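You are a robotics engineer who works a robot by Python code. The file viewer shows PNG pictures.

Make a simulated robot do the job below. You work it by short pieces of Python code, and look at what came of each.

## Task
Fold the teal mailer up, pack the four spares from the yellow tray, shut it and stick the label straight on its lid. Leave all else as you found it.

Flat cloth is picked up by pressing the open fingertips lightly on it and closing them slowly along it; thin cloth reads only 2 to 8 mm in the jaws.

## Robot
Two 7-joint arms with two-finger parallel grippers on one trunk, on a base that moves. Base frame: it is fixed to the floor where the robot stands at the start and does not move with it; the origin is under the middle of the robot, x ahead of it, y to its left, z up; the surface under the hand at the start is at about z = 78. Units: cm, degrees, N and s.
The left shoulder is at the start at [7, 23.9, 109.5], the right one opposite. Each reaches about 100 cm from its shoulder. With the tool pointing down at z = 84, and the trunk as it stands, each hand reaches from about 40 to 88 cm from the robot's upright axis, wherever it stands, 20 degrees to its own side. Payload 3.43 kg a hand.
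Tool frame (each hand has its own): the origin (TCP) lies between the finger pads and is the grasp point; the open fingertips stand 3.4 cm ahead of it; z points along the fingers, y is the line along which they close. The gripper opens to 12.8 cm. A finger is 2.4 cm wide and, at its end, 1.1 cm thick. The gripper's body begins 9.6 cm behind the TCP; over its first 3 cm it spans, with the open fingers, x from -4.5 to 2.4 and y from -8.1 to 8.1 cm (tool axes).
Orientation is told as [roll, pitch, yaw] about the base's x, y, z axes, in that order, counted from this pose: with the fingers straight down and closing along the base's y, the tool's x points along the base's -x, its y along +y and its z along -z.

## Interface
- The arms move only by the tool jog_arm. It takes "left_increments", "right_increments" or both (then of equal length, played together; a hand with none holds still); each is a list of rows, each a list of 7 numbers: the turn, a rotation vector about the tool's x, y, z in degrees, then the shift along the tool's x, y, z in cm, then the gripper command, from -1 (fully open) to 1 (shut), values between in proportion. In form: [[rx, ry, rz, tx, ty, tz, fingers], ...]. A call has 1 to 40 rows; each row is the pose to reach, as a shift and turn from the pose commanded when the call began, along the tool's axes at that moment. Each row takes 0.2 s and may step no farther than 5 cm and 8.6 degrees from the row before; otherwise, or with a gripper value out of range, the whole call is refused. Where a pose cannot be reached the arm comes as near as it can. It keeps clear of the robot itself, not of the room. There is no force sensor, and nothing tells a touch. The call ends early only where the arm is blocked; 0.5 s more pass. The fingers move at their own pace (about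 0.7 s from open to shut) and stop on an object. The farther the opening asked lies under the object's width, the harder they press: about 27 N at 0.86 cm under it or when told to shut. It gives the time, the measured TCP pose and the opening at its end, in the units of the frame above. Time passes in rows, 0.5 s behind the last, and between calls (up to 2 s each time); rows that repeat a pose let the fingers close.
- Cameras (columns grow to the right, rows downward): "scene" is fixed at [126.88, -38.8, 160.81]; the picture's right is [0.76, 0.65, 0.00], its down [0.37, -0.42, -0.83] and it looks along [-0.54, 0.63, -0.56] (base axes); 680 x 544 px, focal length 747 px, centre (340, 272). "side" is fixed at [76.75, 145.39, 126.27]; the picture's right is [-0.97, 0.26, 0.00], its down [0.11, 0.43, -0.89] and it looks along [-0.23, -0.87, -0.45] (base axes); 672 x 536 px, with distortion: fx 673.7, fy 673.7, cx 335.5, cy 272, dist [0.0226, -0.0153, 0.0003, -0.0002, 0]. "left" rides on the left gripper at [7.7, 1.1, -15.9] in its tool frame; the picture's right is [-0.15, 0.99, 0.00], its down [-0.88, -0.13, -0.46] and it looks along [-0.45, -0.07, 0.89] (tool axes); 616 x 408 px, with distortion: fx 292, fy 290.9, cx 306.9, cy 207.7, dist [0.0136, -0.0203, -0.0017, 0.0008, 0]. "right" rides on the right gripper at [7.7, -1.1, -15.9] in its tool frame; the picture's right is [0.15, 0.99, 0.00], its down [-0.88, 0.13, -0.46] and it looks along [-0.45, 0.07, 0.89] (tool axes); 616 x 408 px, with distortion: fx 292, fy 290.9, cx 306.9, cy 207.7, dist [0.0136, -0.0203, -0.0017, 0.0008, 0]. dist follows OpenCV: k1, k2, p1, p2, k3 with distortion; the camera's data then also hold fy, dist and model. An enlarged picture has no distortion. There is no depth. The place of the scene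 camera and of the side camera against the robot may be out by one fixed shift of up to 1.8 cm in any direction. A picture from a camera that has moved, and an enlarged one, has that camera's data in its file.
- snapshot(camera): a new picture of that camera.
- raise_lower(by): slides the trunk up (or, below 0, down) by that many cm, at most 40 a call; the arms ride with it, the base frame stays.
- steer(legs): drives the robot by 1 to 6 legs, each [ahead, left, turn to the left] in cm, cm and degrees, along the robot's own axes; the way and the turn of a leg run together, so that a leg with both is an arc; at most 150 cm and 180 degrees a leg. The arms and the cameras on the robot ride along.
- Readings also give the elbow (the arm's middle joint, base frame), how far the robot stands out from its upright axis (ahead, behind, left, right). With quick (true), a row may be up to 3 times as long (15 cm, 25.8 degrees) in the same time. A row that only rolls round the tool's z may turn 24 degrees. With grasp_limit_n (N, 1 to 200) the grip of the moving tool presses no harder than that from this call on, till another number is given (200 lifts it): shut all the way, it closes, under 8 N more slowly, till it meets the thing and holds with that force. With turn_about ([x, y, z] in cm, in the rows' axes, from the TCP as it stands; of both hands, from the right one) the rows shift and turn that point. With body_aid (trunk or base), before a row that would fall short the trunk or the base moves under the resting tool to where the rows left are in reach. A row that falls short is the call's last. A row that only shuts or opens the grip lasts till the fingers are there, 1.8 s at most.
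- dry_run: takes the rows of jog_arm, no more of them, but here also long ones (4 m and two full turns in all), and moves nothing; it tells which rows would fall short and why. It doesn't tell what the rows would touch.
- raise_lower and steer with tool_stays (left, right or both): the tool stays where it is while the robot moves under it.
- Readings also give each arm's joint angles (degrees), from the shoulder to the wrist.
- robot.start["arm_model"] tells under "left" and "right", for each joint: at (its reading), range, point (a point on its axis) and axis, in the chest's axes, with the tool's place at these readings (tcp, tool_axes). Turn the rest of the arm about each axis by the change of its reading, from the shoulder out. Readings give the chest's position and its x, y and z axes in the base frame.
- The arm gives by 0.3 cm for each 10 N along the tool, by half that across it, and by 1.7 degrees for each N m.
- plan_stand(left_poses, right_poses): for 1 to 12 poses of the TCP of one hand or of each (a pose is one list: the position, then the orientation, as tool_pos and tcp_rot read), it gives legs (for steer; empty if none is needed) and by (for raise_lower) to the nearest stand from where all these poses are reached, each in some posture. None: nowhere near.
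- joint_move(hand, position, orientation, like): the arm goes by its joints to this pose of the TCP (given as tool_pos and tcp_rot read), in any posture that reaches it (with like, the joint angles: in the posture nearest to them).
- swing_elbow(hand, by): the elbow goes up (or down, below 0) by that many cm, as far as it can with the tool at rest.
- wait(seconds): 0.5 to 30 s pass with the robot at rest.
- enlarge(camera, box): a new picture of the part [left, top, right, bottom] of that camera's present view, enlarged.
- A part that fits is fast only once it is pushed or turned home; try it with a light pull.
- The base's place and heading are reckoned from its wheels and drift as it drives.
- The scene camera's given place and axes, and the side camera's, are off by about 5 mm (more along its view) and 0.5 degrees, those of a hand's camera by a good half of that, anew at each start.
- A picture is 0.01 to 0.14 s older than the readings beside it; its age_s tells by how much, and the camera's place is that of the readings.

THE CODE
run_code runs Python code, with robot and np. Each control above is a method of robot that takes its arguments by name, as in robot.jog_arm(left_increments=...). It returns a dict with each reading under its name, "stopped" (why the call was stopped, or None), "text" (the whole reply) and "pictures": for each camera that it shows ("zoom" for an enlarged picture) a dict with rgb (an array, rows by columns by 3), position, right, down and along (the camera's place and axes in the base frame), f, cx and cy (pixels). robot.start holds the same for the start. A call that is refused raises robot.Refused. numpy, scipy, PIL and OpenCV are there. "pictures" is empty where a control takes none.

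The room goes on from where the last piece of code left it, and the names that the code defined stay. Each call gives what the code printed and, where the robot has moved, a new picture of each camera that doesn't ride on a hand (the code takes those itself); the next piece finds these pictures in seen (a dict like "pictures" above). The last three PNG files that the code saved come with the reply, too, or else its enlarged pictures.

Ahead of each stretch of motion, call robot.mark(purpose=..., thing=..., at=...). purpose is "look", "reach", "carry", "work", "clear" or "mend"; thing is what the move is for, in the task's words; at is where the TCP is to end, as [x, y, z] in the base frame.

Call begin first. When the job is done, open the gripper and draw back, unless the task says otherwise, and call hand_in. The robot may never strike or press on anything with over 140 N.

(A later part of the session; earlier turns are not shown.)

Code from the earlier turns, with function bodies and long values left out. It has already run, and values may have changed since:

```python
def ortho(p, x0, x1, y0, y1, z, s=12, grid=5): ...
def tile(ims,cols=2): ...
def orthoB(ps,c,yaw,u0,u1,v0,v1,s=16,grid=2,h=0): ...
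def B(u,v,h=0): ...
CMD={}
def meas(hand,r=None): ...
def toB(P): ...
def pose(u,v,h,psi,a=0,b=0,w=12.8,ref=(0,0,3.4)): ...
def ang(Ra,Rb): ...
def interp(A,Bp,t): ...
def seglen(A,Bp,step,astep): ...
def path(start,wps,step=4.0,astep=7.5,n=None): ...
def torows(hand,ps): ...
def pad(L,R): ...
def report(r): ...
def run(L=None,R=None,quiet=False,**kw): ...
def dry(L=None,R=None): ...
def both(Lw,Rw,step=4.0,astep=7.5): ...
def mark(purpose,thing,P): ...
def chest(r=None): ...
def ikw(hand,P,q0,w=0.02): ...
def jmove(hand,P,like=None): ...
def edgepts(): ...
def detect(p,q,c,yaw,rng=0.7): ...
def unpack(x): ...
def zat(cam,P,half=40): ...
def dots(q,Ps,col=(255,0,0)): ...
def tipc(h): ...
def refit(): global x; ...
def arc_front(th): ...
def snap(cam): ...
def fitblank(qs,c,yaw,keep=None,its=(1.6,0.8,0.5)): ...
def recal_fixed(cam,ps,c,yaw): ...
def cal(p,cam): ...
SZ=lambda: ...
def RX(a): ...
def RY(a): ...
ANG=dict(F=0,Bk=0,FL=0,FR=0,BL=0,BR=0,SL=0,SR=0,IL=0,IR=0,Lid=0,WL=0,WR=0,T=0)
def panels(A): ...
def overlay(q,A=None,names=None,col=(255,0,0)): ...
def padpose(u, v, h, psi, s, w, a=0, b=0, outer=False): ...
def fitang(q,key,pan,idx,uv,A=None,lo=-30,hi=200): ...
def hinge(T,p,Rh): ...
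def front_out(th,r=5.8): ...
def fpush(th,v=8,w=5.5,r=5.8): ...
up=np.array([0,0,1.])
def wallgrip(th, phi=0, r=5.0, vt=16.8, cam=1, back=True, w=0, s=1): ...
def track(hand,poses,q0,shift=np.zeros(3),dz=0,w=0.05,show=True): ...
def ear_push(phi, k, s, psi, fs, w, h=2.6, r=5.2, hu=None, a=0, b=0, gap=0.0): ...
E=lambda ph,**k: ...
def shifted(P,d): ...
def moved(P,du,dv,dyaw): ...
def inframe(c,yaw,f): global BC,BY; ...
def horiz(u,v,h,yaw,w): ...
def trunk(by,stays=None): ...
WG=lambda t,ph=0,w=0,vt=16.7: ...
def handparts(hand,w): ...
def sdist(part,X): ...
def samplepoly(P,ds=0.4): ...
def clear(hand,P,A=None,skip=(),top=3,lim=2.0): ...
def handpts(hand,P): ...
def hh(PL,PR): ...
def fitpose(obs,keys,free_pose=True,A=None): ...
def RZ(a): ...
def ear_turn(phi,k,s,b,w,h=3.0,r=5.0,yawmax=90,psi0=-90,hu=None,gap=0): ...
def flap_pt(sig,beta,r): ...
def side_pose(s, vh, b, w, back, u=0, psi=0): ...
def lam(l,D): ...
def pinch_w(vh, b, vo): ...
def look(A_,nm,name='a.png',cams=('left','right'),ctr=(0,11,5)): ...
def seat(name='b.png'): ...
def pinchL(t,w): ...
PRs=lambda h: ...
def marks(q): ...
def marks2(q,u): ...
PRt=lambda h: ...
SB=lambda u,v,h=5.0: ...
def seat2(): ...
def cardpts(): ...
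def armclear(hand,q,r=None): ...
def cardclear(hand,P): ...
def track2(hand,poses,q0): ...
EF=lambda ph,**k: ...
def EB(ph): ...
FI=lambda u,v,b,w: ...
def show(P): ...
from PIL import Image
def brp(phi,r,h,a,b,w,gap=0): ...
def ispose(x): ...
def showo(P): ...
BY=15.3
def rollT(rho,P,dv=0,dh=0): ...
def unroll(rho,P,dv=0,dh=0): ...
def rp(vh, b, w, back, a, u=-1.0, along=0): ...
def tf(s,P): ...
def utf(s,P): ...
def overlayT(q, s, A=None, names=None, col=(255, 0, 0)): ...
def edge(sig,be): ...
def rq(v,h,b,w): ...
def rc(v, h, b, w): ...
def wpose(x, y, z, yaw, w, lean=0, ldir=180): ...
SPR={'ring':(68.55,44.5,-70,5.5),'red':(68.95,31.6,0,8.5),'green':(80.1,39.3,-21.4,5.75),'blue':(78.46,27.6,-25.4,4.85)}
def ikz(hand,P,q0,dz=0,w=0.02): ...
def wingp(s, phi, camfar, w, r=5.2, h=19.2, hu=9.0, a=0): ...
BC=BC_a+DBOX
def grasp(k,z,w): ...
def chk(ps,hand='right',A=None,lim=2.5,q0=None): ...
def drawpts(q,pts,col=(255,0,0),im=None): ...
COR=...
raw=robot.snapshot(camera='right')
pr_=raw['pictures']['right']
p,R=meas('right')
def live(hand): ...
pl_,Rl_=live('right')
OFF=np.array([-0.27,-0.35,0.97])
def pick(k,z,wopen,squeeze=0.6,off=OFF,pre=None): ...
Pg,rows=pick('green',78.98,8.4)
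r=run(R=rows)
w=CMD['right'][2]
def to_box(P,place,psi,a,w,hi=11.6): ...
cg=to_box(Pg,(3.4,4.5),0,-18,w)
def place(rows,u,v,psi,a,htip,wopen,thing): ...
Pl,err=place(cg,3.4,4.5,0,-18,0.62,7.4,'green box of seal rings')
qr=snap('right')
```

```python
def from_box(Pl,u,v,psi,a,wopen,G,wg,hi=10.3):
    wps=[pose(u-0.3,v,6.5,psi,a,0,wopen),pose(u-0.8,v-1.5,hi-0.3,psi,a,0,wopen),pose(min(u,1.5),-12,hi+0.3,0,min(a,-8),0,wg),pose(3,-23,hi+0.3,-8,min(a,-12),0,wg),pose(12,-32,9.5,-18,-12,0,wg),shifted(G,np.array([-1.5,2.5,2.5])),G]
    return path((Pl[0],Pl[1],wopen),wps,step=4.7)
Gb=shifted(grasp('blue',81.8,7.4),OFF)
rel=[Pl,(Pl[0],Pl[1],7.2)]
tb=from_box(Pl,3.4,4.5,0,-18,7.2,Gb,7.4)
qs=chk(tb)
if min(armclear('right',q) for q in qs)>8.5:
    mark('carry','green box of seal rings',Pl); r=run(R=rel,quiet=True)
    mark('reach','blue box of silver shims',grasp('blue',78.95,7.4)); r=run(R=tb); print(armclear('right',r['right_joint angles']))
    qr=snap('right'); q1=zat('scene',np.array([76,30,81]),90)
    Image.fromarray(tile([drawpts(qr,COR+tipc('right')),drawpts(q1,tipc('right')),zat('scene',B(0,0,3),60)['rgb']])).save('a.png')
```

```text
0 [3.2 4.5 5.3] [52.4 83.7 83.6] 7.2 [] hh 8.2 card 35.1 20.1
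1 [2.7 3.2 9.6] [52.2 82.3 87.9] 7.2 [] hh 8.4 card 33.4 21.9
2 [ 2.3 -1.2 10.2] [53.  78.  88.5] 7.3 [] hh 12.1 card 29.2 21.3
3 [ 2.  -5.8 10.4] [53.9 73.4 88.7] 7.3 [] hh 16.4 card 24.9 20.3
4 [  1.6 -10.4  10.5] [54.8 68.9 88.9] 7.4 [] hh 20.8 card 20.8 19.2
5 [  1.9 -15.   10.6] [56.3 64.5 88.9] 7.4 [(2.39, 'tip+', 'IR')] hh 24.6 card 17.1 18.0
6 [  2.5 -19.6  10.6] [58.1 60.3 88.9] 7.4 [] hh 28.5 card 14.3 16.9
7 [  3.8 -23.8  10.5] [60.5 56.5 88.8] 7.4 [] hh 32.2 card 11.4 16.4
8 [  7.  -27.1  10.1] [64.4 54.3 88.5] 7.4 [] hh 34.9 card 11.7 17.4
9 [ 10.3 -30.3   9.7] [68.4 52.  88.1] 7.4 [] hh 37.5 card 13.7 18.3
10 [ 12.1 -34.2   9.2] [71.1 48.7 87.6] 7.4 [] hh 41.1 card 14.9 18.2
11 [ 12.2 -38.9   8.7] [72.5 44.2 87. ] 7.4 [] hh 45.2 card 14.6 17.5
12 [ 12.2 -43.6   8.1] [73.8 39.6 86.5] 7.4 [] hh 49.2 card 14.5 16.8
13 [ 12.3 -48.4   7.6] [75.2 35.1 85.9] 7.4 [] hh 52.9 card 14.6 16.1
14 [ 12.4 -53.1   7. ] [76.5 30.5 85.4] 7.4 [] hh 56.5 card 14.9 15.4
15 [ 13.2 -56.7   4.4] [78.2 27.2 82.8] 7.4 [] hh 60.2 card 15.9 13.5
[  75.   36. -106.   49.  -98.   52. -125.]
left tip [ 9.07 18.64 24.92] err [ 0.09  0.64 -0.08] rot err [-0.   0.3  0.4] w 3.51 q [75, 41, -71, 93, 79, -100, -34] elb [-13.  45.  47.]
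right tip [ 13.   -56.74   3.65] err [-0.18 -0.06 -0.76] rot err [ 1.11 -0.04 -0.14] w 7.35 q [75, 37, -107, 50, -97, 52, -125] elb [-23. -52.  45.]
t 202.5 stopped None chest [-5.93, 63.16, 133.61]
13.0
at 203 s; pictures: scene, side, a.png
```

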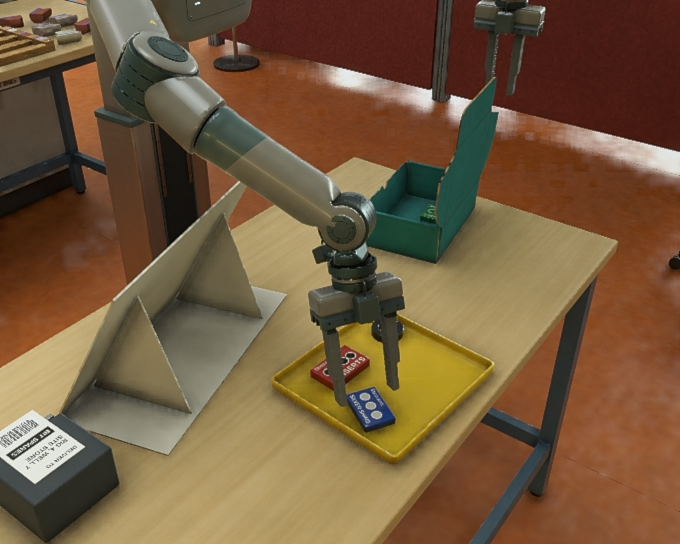

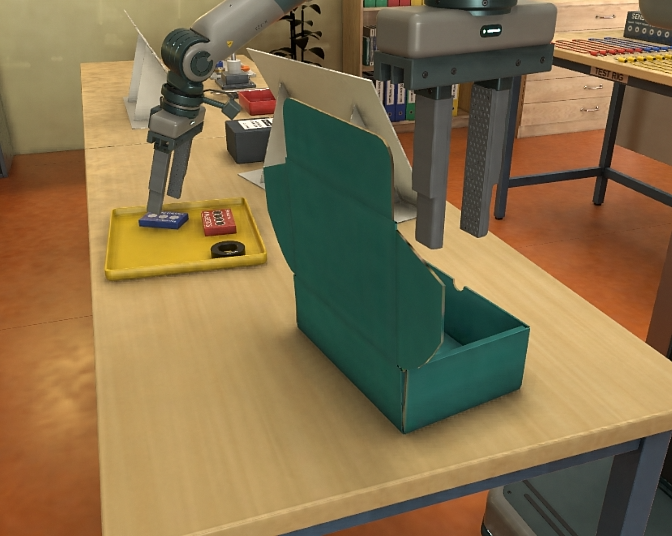

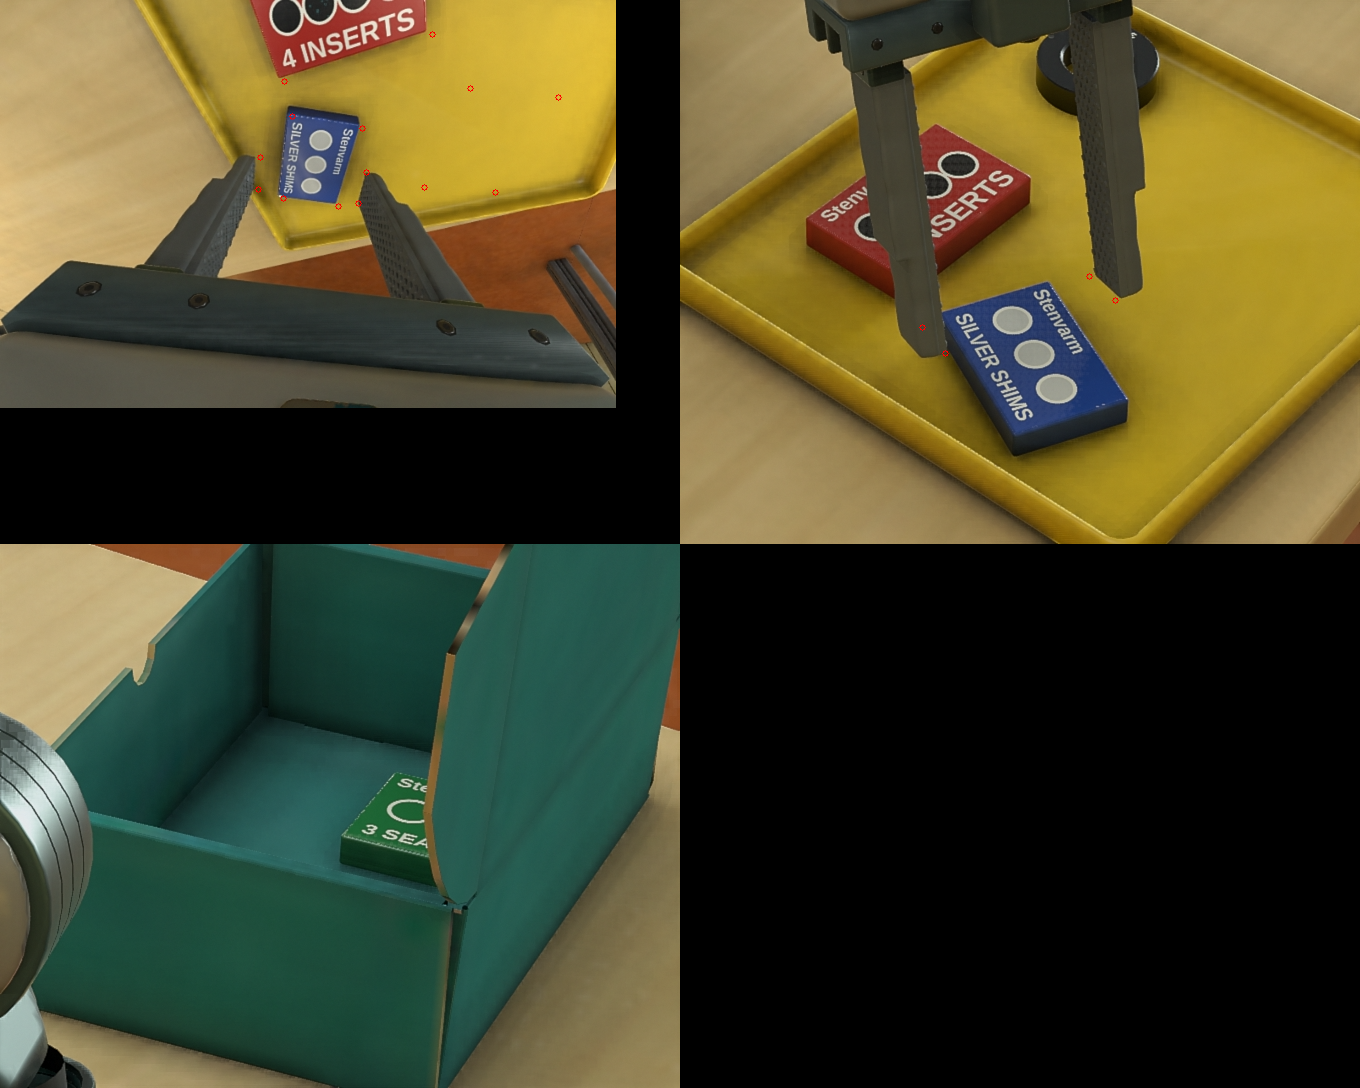

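```python
def err_now(): return meas('right')[0]-CMD['right'][0]
off=-err_now()+np.array([-0.3,-0.3,0])
Pb,rows=pick('blue',78.96,7.4,off=off)
r=run(R=rows); wb=r['right_width']; hb=toB(meas('right')[0]+3.4*meas('right')[1][:,2])[2]
if abs(wb-4.8)<0.3:
    w=CMD['right'][2]
    cb=to_box(Pb,(3.6,-4.4),0,-17,w)
    cb=path((Pb[0],Pb[1],w),[shifted((Pb[0],Pb[1],w),3.5*up),pose(12,-33,9.5,-20,-16,0,w),pose(3,-23,11.6,-8,-17,0,w),pose(2.2,-12,11.6,0,-17,0,w),pose(3.0,-5.4,10.6,0,-17,0,w),pose(3.4,-4.4,6.5,0,-17,0,w),pose(3.6,-4.4,2.2,0,-17,0,w)],step=4.6)
    cb+=[pose(3.6,-4.4,hb+0.6,0,-17,0,w),pose(3.6,-4.4,hb+0.15,0,-17,0,w)]
    print([clear('right',P,top=1,lim=2) for P in cb])
    mark('carry','blue box of silver shims',cb[-1]); r=run(R=cb)
    qr=snap('right'); Image.fromarray(tile([overlay(qr,names=['base']),zat('scene',B(0,0,3),60)['rgb']])).save('a.png')
print(wb,hb)
```

```text
left tip [ 9.05 18.66 24.92] err [ 0.06  0.66 -0.08] rot err [-0.   0.3  0.5] w 3.51 q [75, 41, -71, 92, 79, -100, -34] elb [-13.  45.  47.]
right tip [ 13.13 -56.7    0.43] err [-0.2  -0.12 -0.93] rot err [ 0.81  0.35 -0.19] w 4.92 q [72, 33, -106, 43, -95, 50, -129] elb [-23. -50.  43.]
t 204.2 stopped None chest [-5.98, 63.19, 133.54]
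[[], [], [], [], [], [], [], [], [], [], [], [], [], [], [(1.86, 'tip+', 'base')], [(0.7, 'tip+', 'base')], [(0.27, 'tip+', 'base')]]
left tip [ 9.07 18.77 24.9 ] err [ 0.09  0.78 -0.1 ] rot err [-0.1  0.3  0.5] w 3.51 q [75, 41, -71, 93, 79, -100, -34] elb [-13.  45.  47.]
right tip [ 3.31 -4.5   0.38] err [-0.29 -0.15 -0.2 ] rot err [ 1.05  0.1  -0.18] w 4.9 q [75, 8, -114, 85, -124, 59, -94] elb [-15. -33.  43.]
t 208.8 stopped None chest [-5.97, 63.44, 133.38]
4.92 0.4250810344095015
at 209 s; pictures: scene, side, a.png
```

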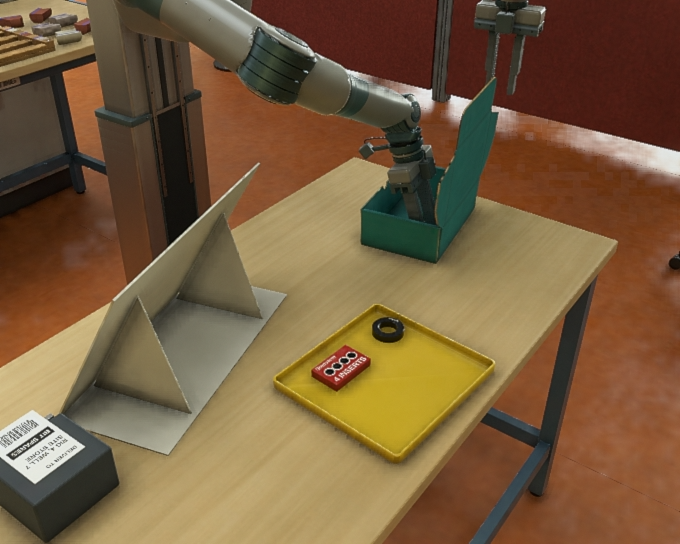

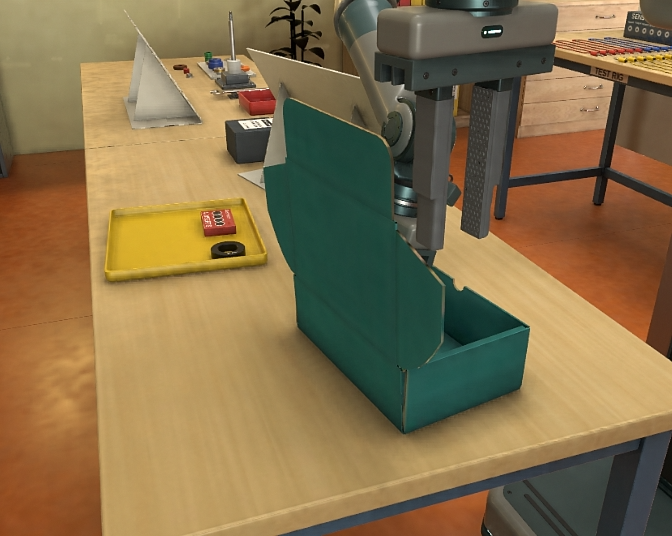

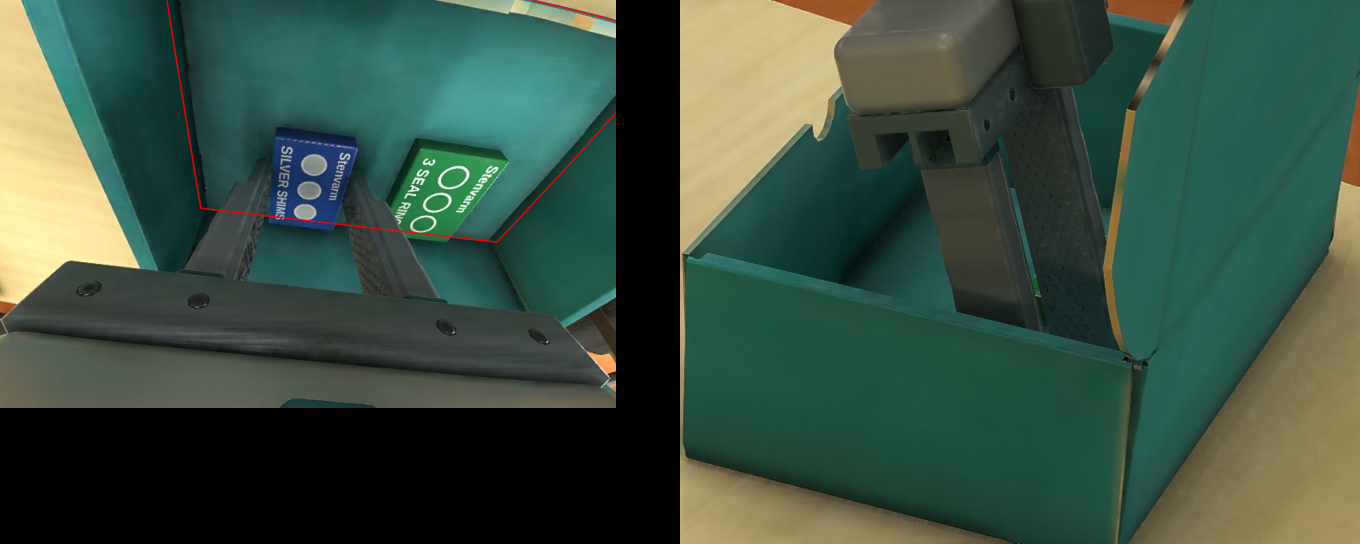

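```python
TS=zat('scene',np.array([72,35,79]),115); TD=zat('side',np.array([72,35,79]),90); qr=snap('right')
Image.fromarray(tile([ortho(TS,58,80,19,52,80.05,s=18,grid=2),ortho(TD,58,80,19,52,80.05,s=18,grid=2),orthoB([qr],BC,BY,-10,12,-14,14,s=20,h=1.5)],3)).save('a.png')
```

```text
at 209 s; pictures: a.png
```

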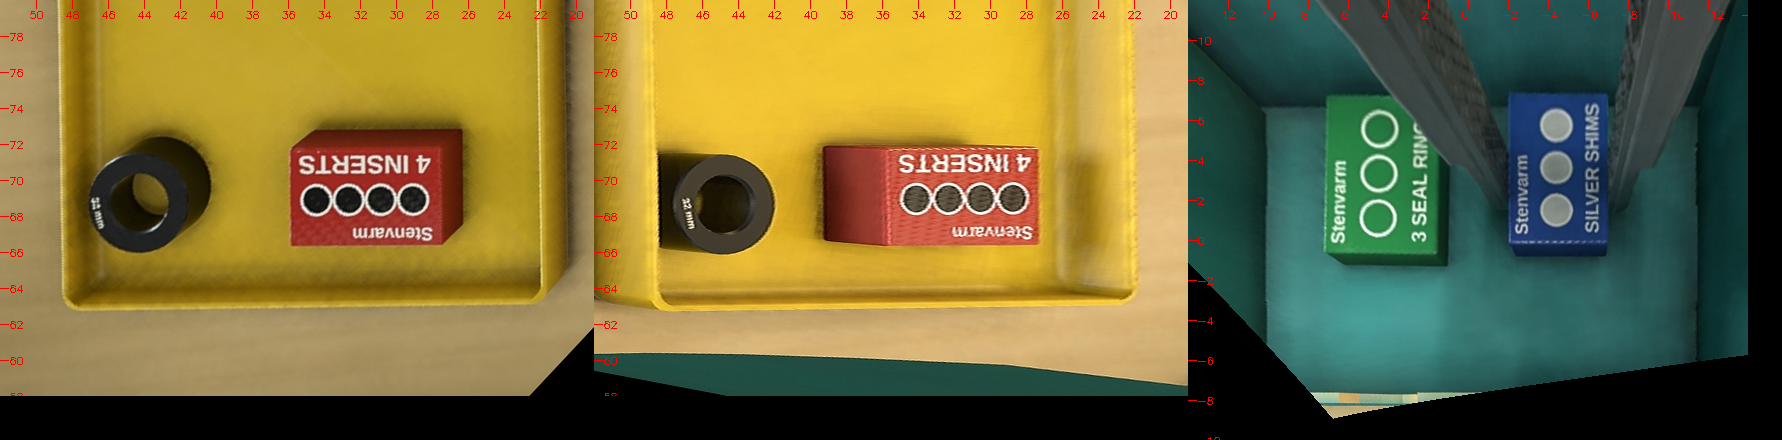

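```python
SPR['red']=(69.1,31.65,0,8.5); SPR['ring']=(68.75,44.5,-70,5.5)
Pl=CMD['right']; rel=[(Pl[0],Pl[1],6.4)]
Gr=shifted(grasp('red',82.0,10.9),np.array([0,-0.3,0.7]))
wps=[pose(3.3,-4.4,6.5,0,-17,0,6.4),pose(2.8,-5.6,10.2,0,-16,0,6.4),pose(2,-12,10.6,0,-13,0,7),pose(2.6,-24,10.6,-5,-9,0,9),pose(6,-34,9.5,-10,-6,0,10.9),shifted(Gr,np.array([-0.5,2.5,2.5])),Gr]
tr=path(rel[0],wps,step=4.7)
qs=chk(tr)
if min(armclear('right',q) for q in qs)>8.5:
    mark('reach','red box of inserts',grasp('red',78.7,10.9)); r=run(R=rel+tr); print(armclear('right',r['right_joint angles']))
    qr=snap('right'); q1=zat('scene',np.array([70,32,81]),90)
    COR=[(66.4,27.4,80.05),(66.4,35.9,80.05),(71.8,35.9,80.05),(71.8,27.4,80.05),(68.75,44.5,80.1)]
    Image.fromarray(tile([drawpts(qr,COR+tipc('right')),drawpts(q1,tipc('right'))])).save('a.png')
```

```text
0 [ 3.4 -4.4  4.9] [54.9 75.1 83.3] 6.4 [] hh 15.1 card 27.4 18.2
1 [ 2.9 -5.2  9.1] [54.7 74.2 87.5] 6.4 [] hh 15.5 card 26.1 20.6
2 [ 2.4 -8.8 10.4] [55.1 70.7 88.7] 6.7 [(2.02, 'tip-', 'IR')] hh 18.8 card 23.1 20.7
3 [  2.1 -13.1  10.6] [55.9 66.4 88.9] 7.2 [] hh 22.3 card 19.9 19.9
4 [  2.3 -17.5  10.6] [57.3 62.3 88.9] 7.9 [(2.32, 'tip+', 'SR')] hh 26.0 card 16.5 19.0
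5 [  2.5 -21.8  10.6] [58.7 58.1 88.9] 8.6 [] hh 29.9 card 13.2 18.4
6 [  3.3 -26.   10.4] [60.5 54.3 88.7] 9.4 [] hh 33.8 card 10.9 18.2
7 [  4.7 -30.1   9.9] [63.  50.7 88.3] 10.2 [] hh 37.8 card 10.3 18.2
8 [  6.  -34.2   9.5] [65.3 47.1 87.8] 10.9 [] hh 41.6 card 11.1 18.1
9 [  5.9 -38.5   8.6] [66.3 42.9 87. ] 10.9 [] hh 45.7 card 10.9 17.3
10 [  5.8 -42.8   7.8] [67.4 38.8 86.2] 10.9 [] hh 50.0 card 10.8 16.5
11 [  5.7 -47.1   7. ] [68.4 34.6 85.3] 10.9 [] hh 54.2 card 10.6 15.7
12 [  5.5 -50.4   4.4] [69.1 31.4 82.7] 10.9 [] hh 58.1 card 10.1 13.5
[  78.   42. -109.   64.  -88.   59. -149.]
left tip [ 9.14 18.57 24.97] err [ 0.16  0.57 -0.03] rot err [-0.   0.3  0.5] w 3.51 q [75, 41, -71, 93, 79, -100, -34] elb [-12.  44.  47.]
right tip [  5.68 -50.33   3.13] err [ 0.19  0.01 -1.22] rot err [ 0.85  0.08 -0.16] w 10.9 q [78, 42, -110, 62, -86, 58, -150] elb [-26. -55.  46.]
t 213.4 stopped None chest [-6.01, 63.21, 133.38]
12.8
at 213 s; pictures: scene, side, a.png
```

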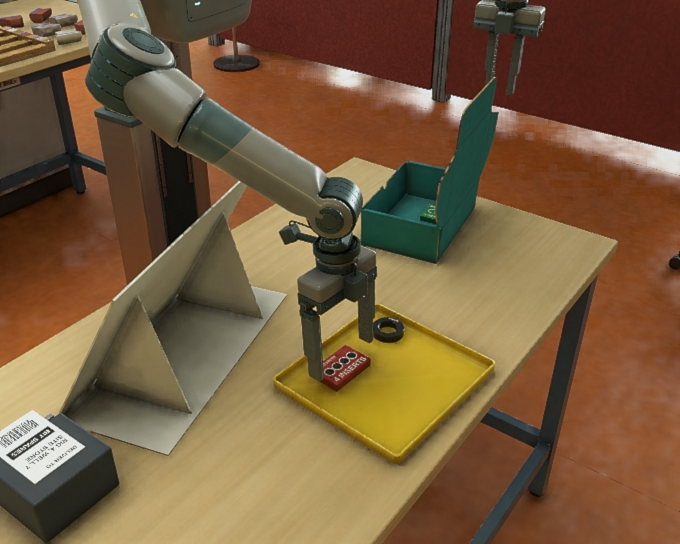

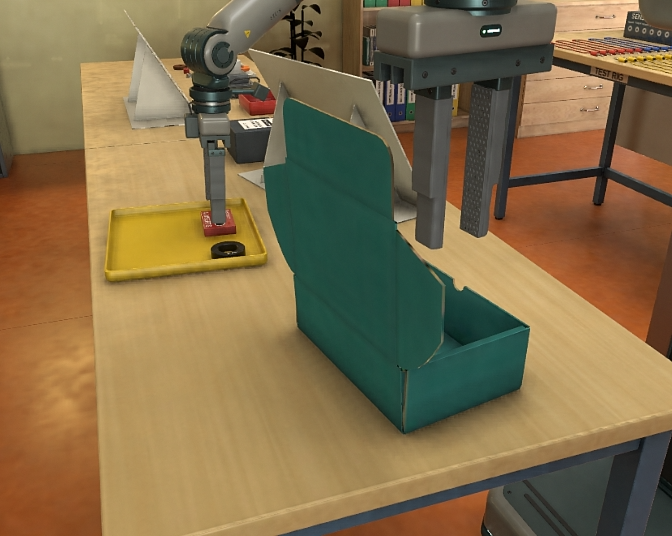

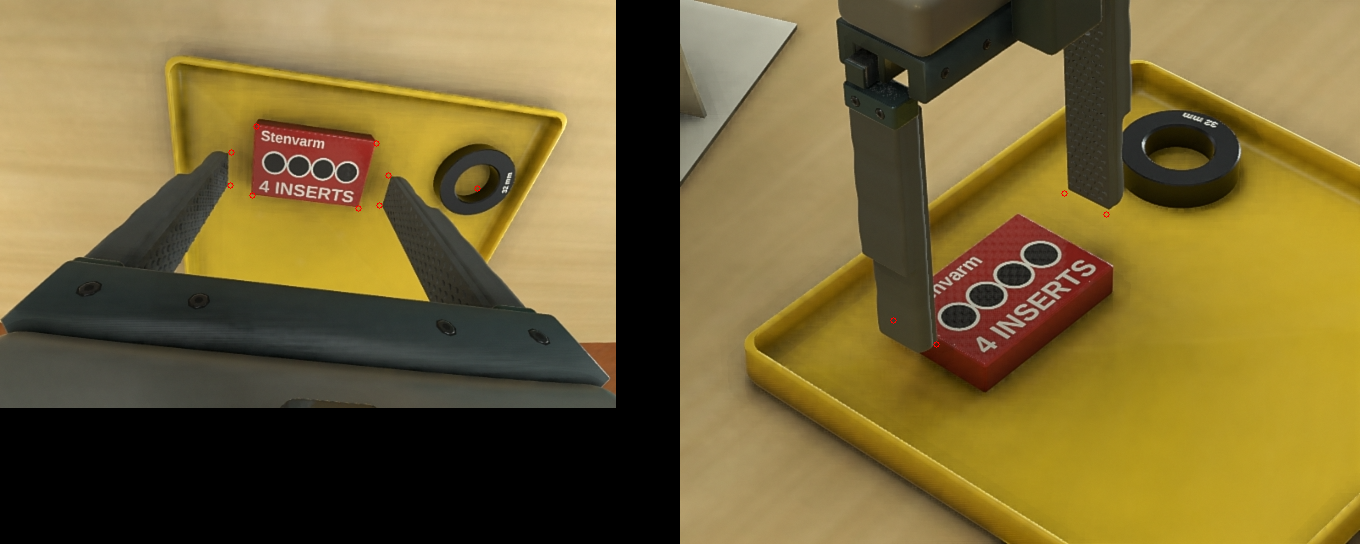

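```python
off=-err_now()+np.array([-0.1,-0.05,0.1])
Pr,rows=pick('red',78.8,10.9,off=off)
r=run(R=rows); wb=r['right_width']; hb=toB(meas('right')[0]+3.4*meas('right')[1][:,2])[2]
if abs(wb-8.45)<0.35:
    w=CMD['right'][2]; U,V=-3.2,-4.2
    cr=path((Pr[0],Pr[1],w),[shifted((Pr[0],Pr[1],w),3.8*up),pose(5,-35,9.5,-10,-4,0,w),pose(0.5,-22,11.4,-4,-3,0,w),pose(-2.4,-10,11.4,0,-3,0,w),pose(U,V-0.7,10.2,0,-3,0,w),pose(U,V,6.5,0,-3,0,w),pose(U,V,2.6,0,-3,0,w)],step=4.6)
    cr+=[pose(U,V,hb+0.9,0,-3,0,w),pose(U,V,hb+0.25,0,-3,0,w)]
    print([clear('right',P,top=1,lim=2) for P in cr],[cardclear('right',P) for P in cr])
    mark('carry','red box of inserts',cr[-1]); r=run(R=cr)
    qr=snap('right'); Image.fromarray(tile([overlay(qr,names=['base']),orthoB([qr],BC,BY,-10,12,-14,14,s=20,h=1.6)])).save('a.png')
print(wb,hb)
```

```text
left tip [ 9.15 18.57 24.96] err [ 0.16  0.57 -0.04] rot err [-0.   0.3  0.5] w 3.51 q [75, 41, -71, 93, 79, -100, -34] elb [-12.  44.  47.]
right tip [  5.24 -50.04   0.67] err [-0.02  0.04 -1.09] rot err [ 0.9   0.27 -0.36] w 8.46 q [75, 40, -109, 60, -86, 56, -151] elb [-25. -54.  45.]
t 215.2 stopped None chest [-5.99, 63.21, 133.38]
[[], [], [], [], [], [], [], [], [], [], [], [], [], [(1.52, 'tip+', 'base')], [(0.87, 'tip+', 'base')]] [10.0, 10.2, 10.4, 10.7, 10.1, 10.5, 12.3, 15.2, 18.4, 21.1, 24.5, 26.1, 26.8, 27.0, 27.2]
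left tip [ 9.18 18.75 24.94] err [ 0.2   0.76 -0.06] rot err [-0.1  0.3  0.5] w 3.51 q [75, 41, -71, 93, 79, -100, -34] elb [-12.  44.  47.]
right tip [-3.07 -4.19  0.72] err [ 0.13 -0.04 -0.2 ] rot err [ 0.9   0.1  -0.15] w 8.46 q [76, 9, -114, 87, -107, 62, -101] elb [-15. -33.  44.]
t 219.6 stopped None chest [-6.09, 63.52, 133.44]
8.46 0.6735671495532074
at 220 s; pictures: scene, side, a.png
```

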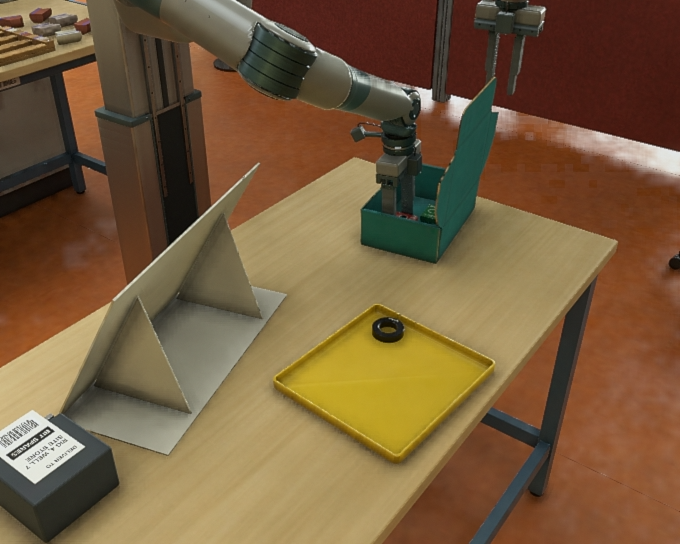

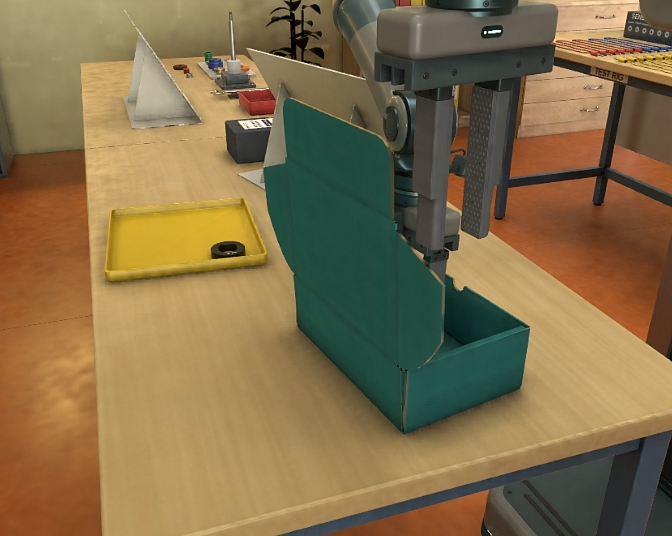

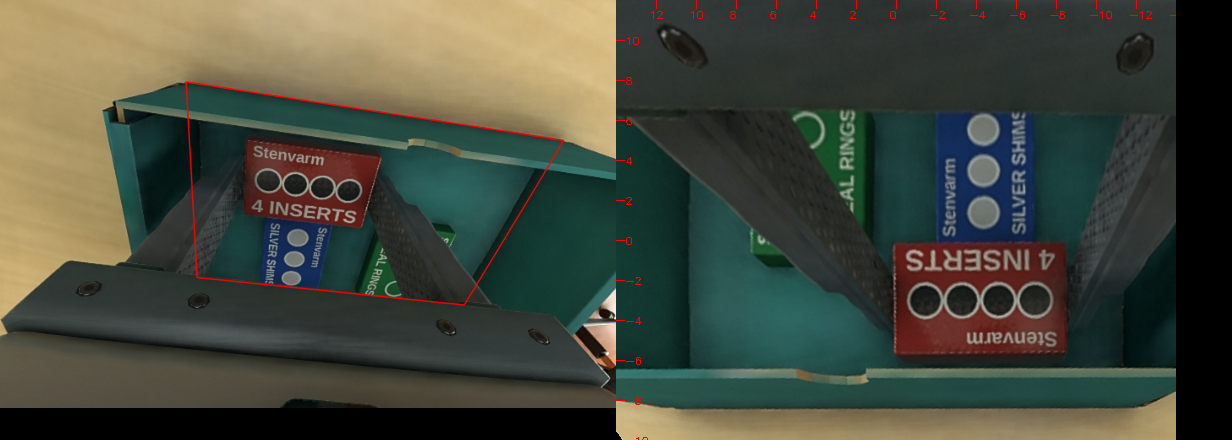

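```python
Pl=CMD['right']; rel=[(Pl[0],Pl[1],9.6)]
Gk=shifted(grasp('ring',82.0,7.0),np.array([-0.1,-0.1,0.8]))
wps=[pose(-3.2,-4.2,6.5,0,-3,0,9.6),pose(-3.2,-4.8,10.2,-6,-3,0,9.6),pose(-2,-12,10.8,-22,-3,0,8),pose(1,-23,10.6,-48,-2,0,7),pose(6,-32.5,8.5,-74,0,0,7),Gk]
tk=path(rel[0],wps,step=4.6,astep=8.3)
qs=chk(tk)
if min(armclear('right',q) for q in qs)>8.5 and all(not clear('right',P,lim=1.2,skip=('base','IR','SR','FR','F')) for P in tk):
    mark('reach','black ring',grasp('ring',78.8,7)); r=run(R=rel+tk); print(armclear('right',r['right_joint angles']))
    qr=snap('right'); q1=zat('scene',np.array([69,44,81]),60)
    Image.fromarray(tile([drawpts(qr,COR[-1:]+tipc('right')),drawpts(q1,tipc('right')),ortho(qr,60,78,36,52,80.1,s=24,grid=1)])).save('a.png')
```

```text
0 [-3.2 -4.2  5.4] [48.5 73.6 83.8] 9.6 [(1.97, 'tip-', 'FR')] hh 15.8 card 26.3 19.2
1 [-3.2 -4.8  9.9] [48.7 73.1 88.2] 9.6 [(2.37, 'tip-', 'IR')] hh 15.9 card 25.6 21.6
2 [-2.6 -8.2 10.5] [50.1 69.9 88.8] 8.8 [(2.29, 'tip-', 'IR')] hh 18.8 card 22.8 21.1
3 [ -2.  -11.9  10.8] [51.7 66.5 89.1] 8.0 [] hh 21.8 card 20.0 20.3
4 [ -1.1 -15.3  10.7] [53.5 63.4 89.1] 7.7 [] hh 24.2 card 17.8 19.6
5 [ -0.2 -18.8  10.7] [55.3 60.4 89. ] 7.4 [] hh 27.1 card 16.0 19.0
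6 [  0.8 -22.2  10.6] [57.1 57.3 89. ] 7.1 [] hh 30.4 card 14.5 18.7
7 [  2.2 -25.3  10.1] [59.3 54.7 88.4] 7.0 [] hh 32.8 card 14.2 18.5
8 [  3.8 -28.2   9.4] [61.6 52.2 87.8] 7.0 [] hh 34.1 card 14.6 18.3
9 [  5.3 -31.2   8.8] [63.9 49.8 87.1] 7.0 [] hh 36.1 card 15.5 18.0
10 [  6.9 -34.4   7. ] [66.2 47.2 85.4] 7.0 [] hh 39.0 card 16.8 16.9
11 [  8.5 -37.7   4.5] [68.6 44.4 82.8] 7.0 [] hh 42.7 card 18.7 15.2
[  77.   31. -105.   62.  -90.   66.  -69.]
left tip [ 9.1  18.59 24.93] err [ 0.11  0.59 -0.07] rot err [-0.   0.2  0.4] w 3.51 q [75, 41, -71, 93, 79, -100, -33] elb [-13.  45.  47.]
right tip [  8.29 -37.71   3.81] err [-0.19 -0.1  -0.64] rot err [ 1.17  0.4  -0.1 ] w 7.05 q [76, 31, -104, 62, -90, 65, -70] elb [-21. -49.  45.]
t 223.0 stopped None chest [-5.97, 63.28, 133.52]
14.7
at 223 s; pictures: scene, side, a.png
```

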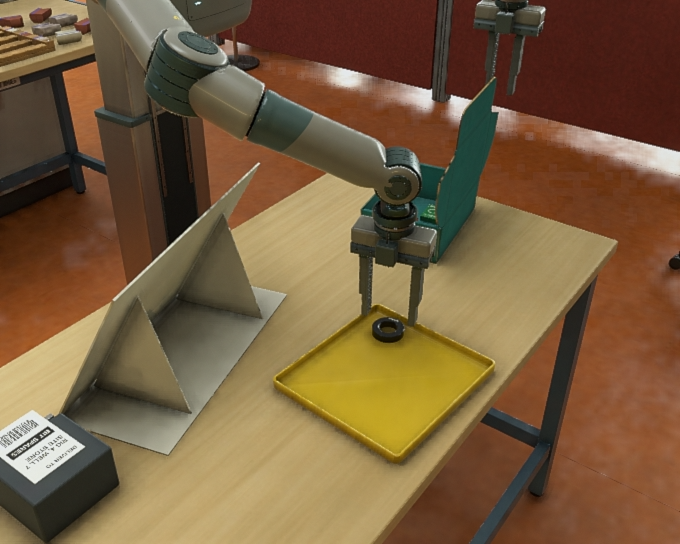

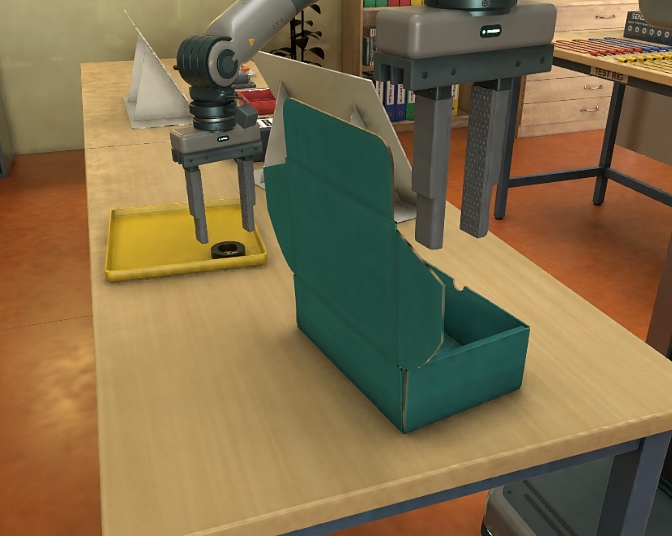

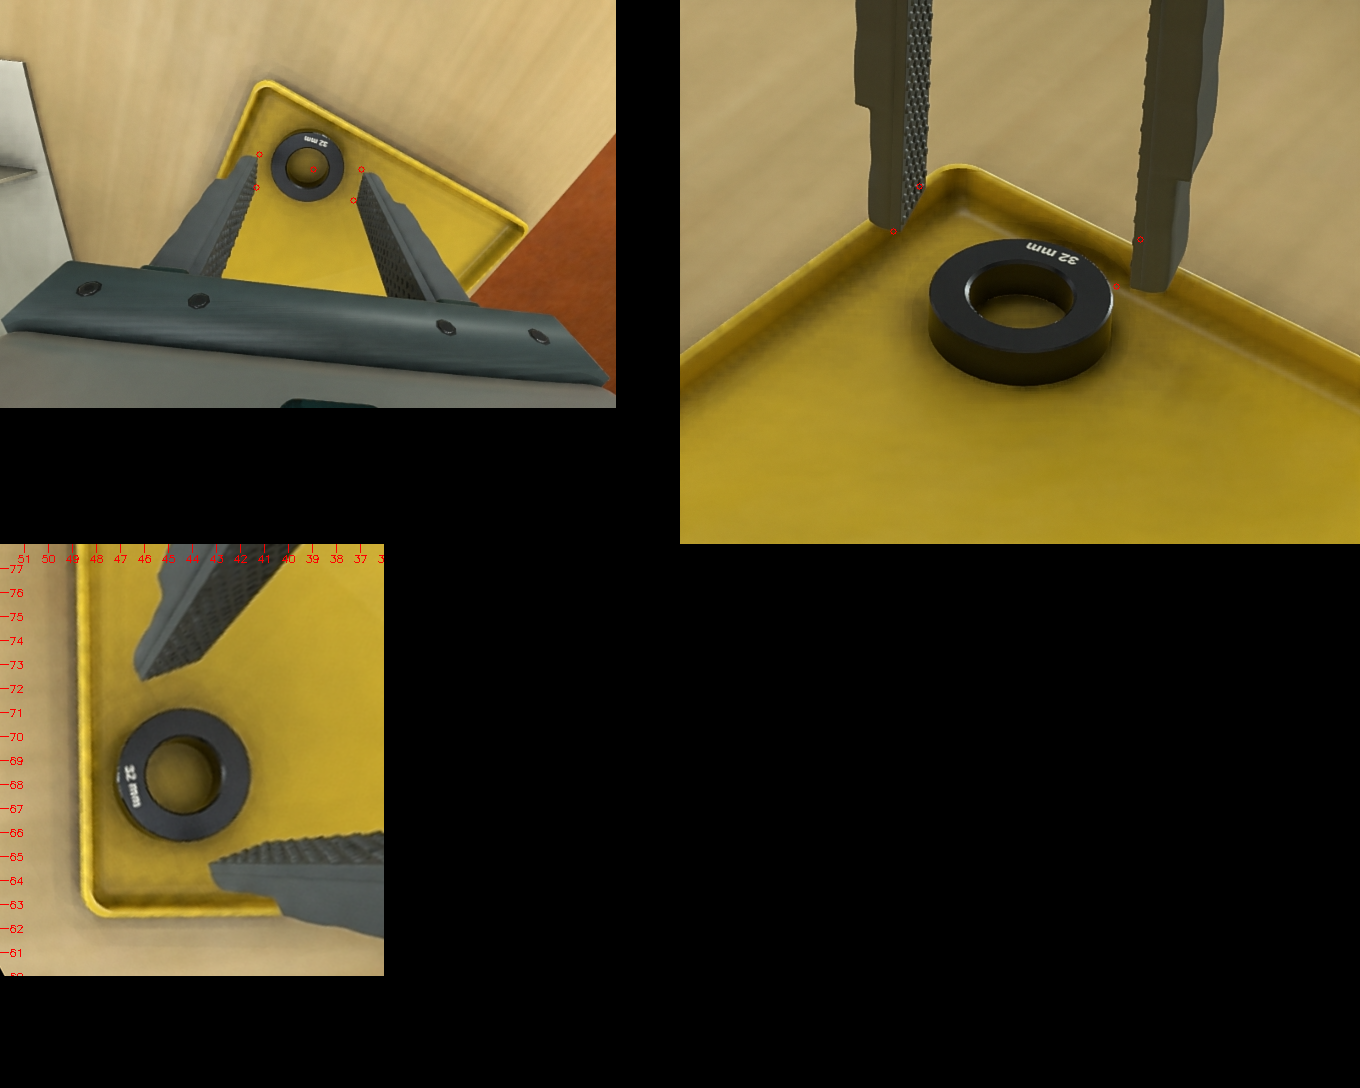

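```python
SPR['ring']=(68.45,44.35,-70,5.5)
off=-err_now()
Pk,rows=pick('ring',78.85,6.9,squeeze=0.8,off=off)
r=run(R=rows); wb=r['right_width']; hb=toB(meas('right')[0]+3.4*meas('right')[1][:,2])[2]
if abs(wb-5.45)<0.4:
    w=CMD['right'][2]; U,V=-3.7,5.4
    ck=path((Pk[0],Pk[1],w),[shifted((Pk[0],Pk[1],w),3.8*up),pose(4,-30,9.5,-70,0,0,w),pose(-0.5,-19,11.4,-48,0,0,w),pose(-3,-8,11.4,-26,0,0,w),pose(U,V-1.5,9.5,-4,0,0,w),pose(U,V,6,0,0,0,w),pose(U,V,2.6,0,0,0,w)],step=4.6,astep=8.3)
    ck+=[pose(U,V,hb+0.8,0,0,0,w),pose(U,V,hb+0.15,0,0,0,w)]
    print([clear('right',P,top=1,lim=2) for P in ck],min(cardclear('right',P) for P in ck),min(hh(CMD['left'],P) for P in ck))
    if all(not clear('right',P,lim=1.0,skip=('base',)) for P in ck):
        mark('carry','black ring',ck[-1]); r=run(R=ck)
        qr=snap('right'); Image.fromarray(tile([overlay(qr,names=['base']),orthoB([qr],BC,BY,-10,12,-14,14,s=20,h=1.6)])).save('a.png')
print(wb,hb)
```

```text
left tip [ 9.11 18.59 24.92] err [ 0.13  0.59 -0.08] rot err [-0.   0.3  0.5] w 3.51 q [75, 41, -71, 93, 79, -100, -34] elb [-13.  44.  47.]
right tip [  8.5  -37.7    0.49] err [ 0.03 -0.16 -0.65] rot err [ 0.57  0.35 -0.1 ] w 5.52 q [73, 29, -104, 58, -90, 63, -72] elb [-21. -47.  43.]
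t 224.8 stopped None chest [-5.98, 63.28, 133.52]
[[], [], [], [], [], [], [], [], [], [], [], [], [], [(1.29, 'tip+', 'base')], [(0.64, 'tip+', 'base')]] 14.5 7.1
left tip [ 9.11 18.73 24.88] err [ 0.13  0.74 -0.12] rot err [-0.1  0.3  0.5] w 3.51 q [75, 41, -71, 92, 79, -99, -34] elb [-12.  45.  47.]
right tip [-3.67  5.44  0.58] err [ 0.03 -0.01 -0.06] rot err [0.9 0.1 0.1] w 5.52 q [74, -4, -112, 75, -101, 65, -104] elb [-14. -24.  42.]
t 228.8 stopped None chest [-6.06, 63.49, 133.69]
5.52 0.49023302796055646
at 229 s; pictures: scene, side, a.png
```

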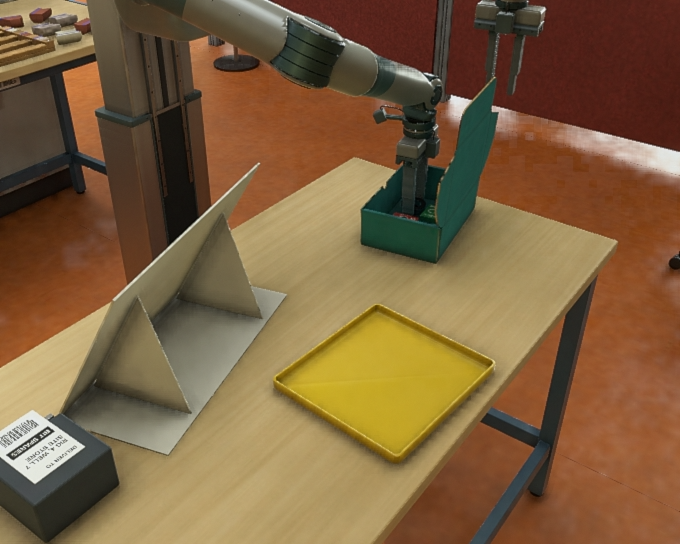

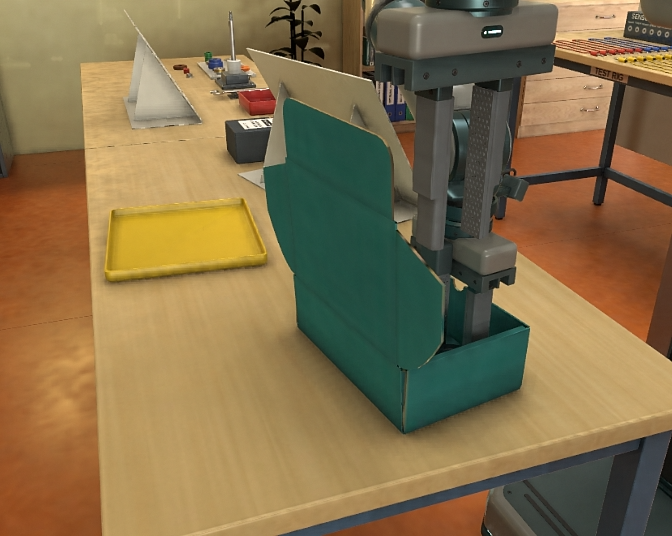

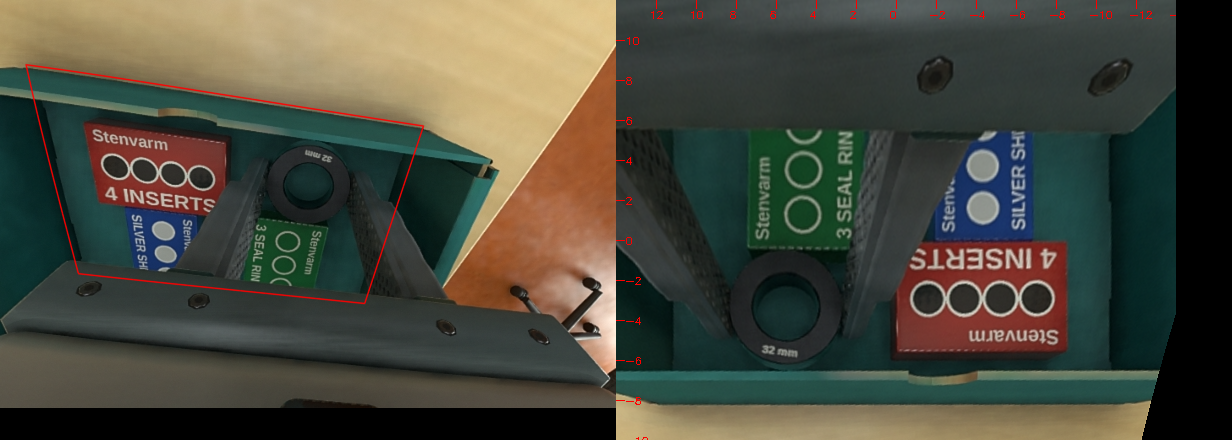

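```python
q1=zat('scene',B(9,-12,20),70); q2=zat('side',B(9,12,17),110); q3=zat('scene',B(9,12,22),70); q4=zat('side',B(9,-12,20),100)
ql=zat('left',B(9,15,20),90)
Image.fromarray(tile([overlay(q,names=['Lid','WL','WR','T']) for q in (q1,q2,q3,q4)])).save('a.png')
Image.fromarray(tile([ql['rgb'],overlay(ql,names=['Lid','WL','T'])])).save('b.png')
print(panels(ANG)['WL'],panels(ANG)['T'],ANG)
```

```text
[[ 8.44 11.5   8.38]
 [ 8.46 12.8   8.68]
 [ 8.52 14.1   9.48]
 [ 8.66 15.9  11.17]
 [ 8.96 18.6  15.06]
 [ 9.42 18.6  20.94]
 [ 9.61 11.5  23.33]] [[  9.67 -10.95  24.03]
 [ 10.09 -10.95  29.42]
 [ 10.2  -10.3   30.81]
 [ 10.25  -8.9   31.41]
 [ 10.25   8.9   31.41]
 [ 10.2   10.3   30.81]
 [ 10.09  10.95  29.42]
 [  9.67  10.95  24.03]] {'F': 87, 'Bk': 87, 'FL': 90, 'FR': 91, 'BL': 90, 'BR': 91, 'SL': 90, 'SR': 90, 'IL': 180, 'IR': 180, 'Lid': -1.5, 'WL': 0, 'WR': 0, 'T': 0}
at 229 s; pictures: a.png, b.png
```

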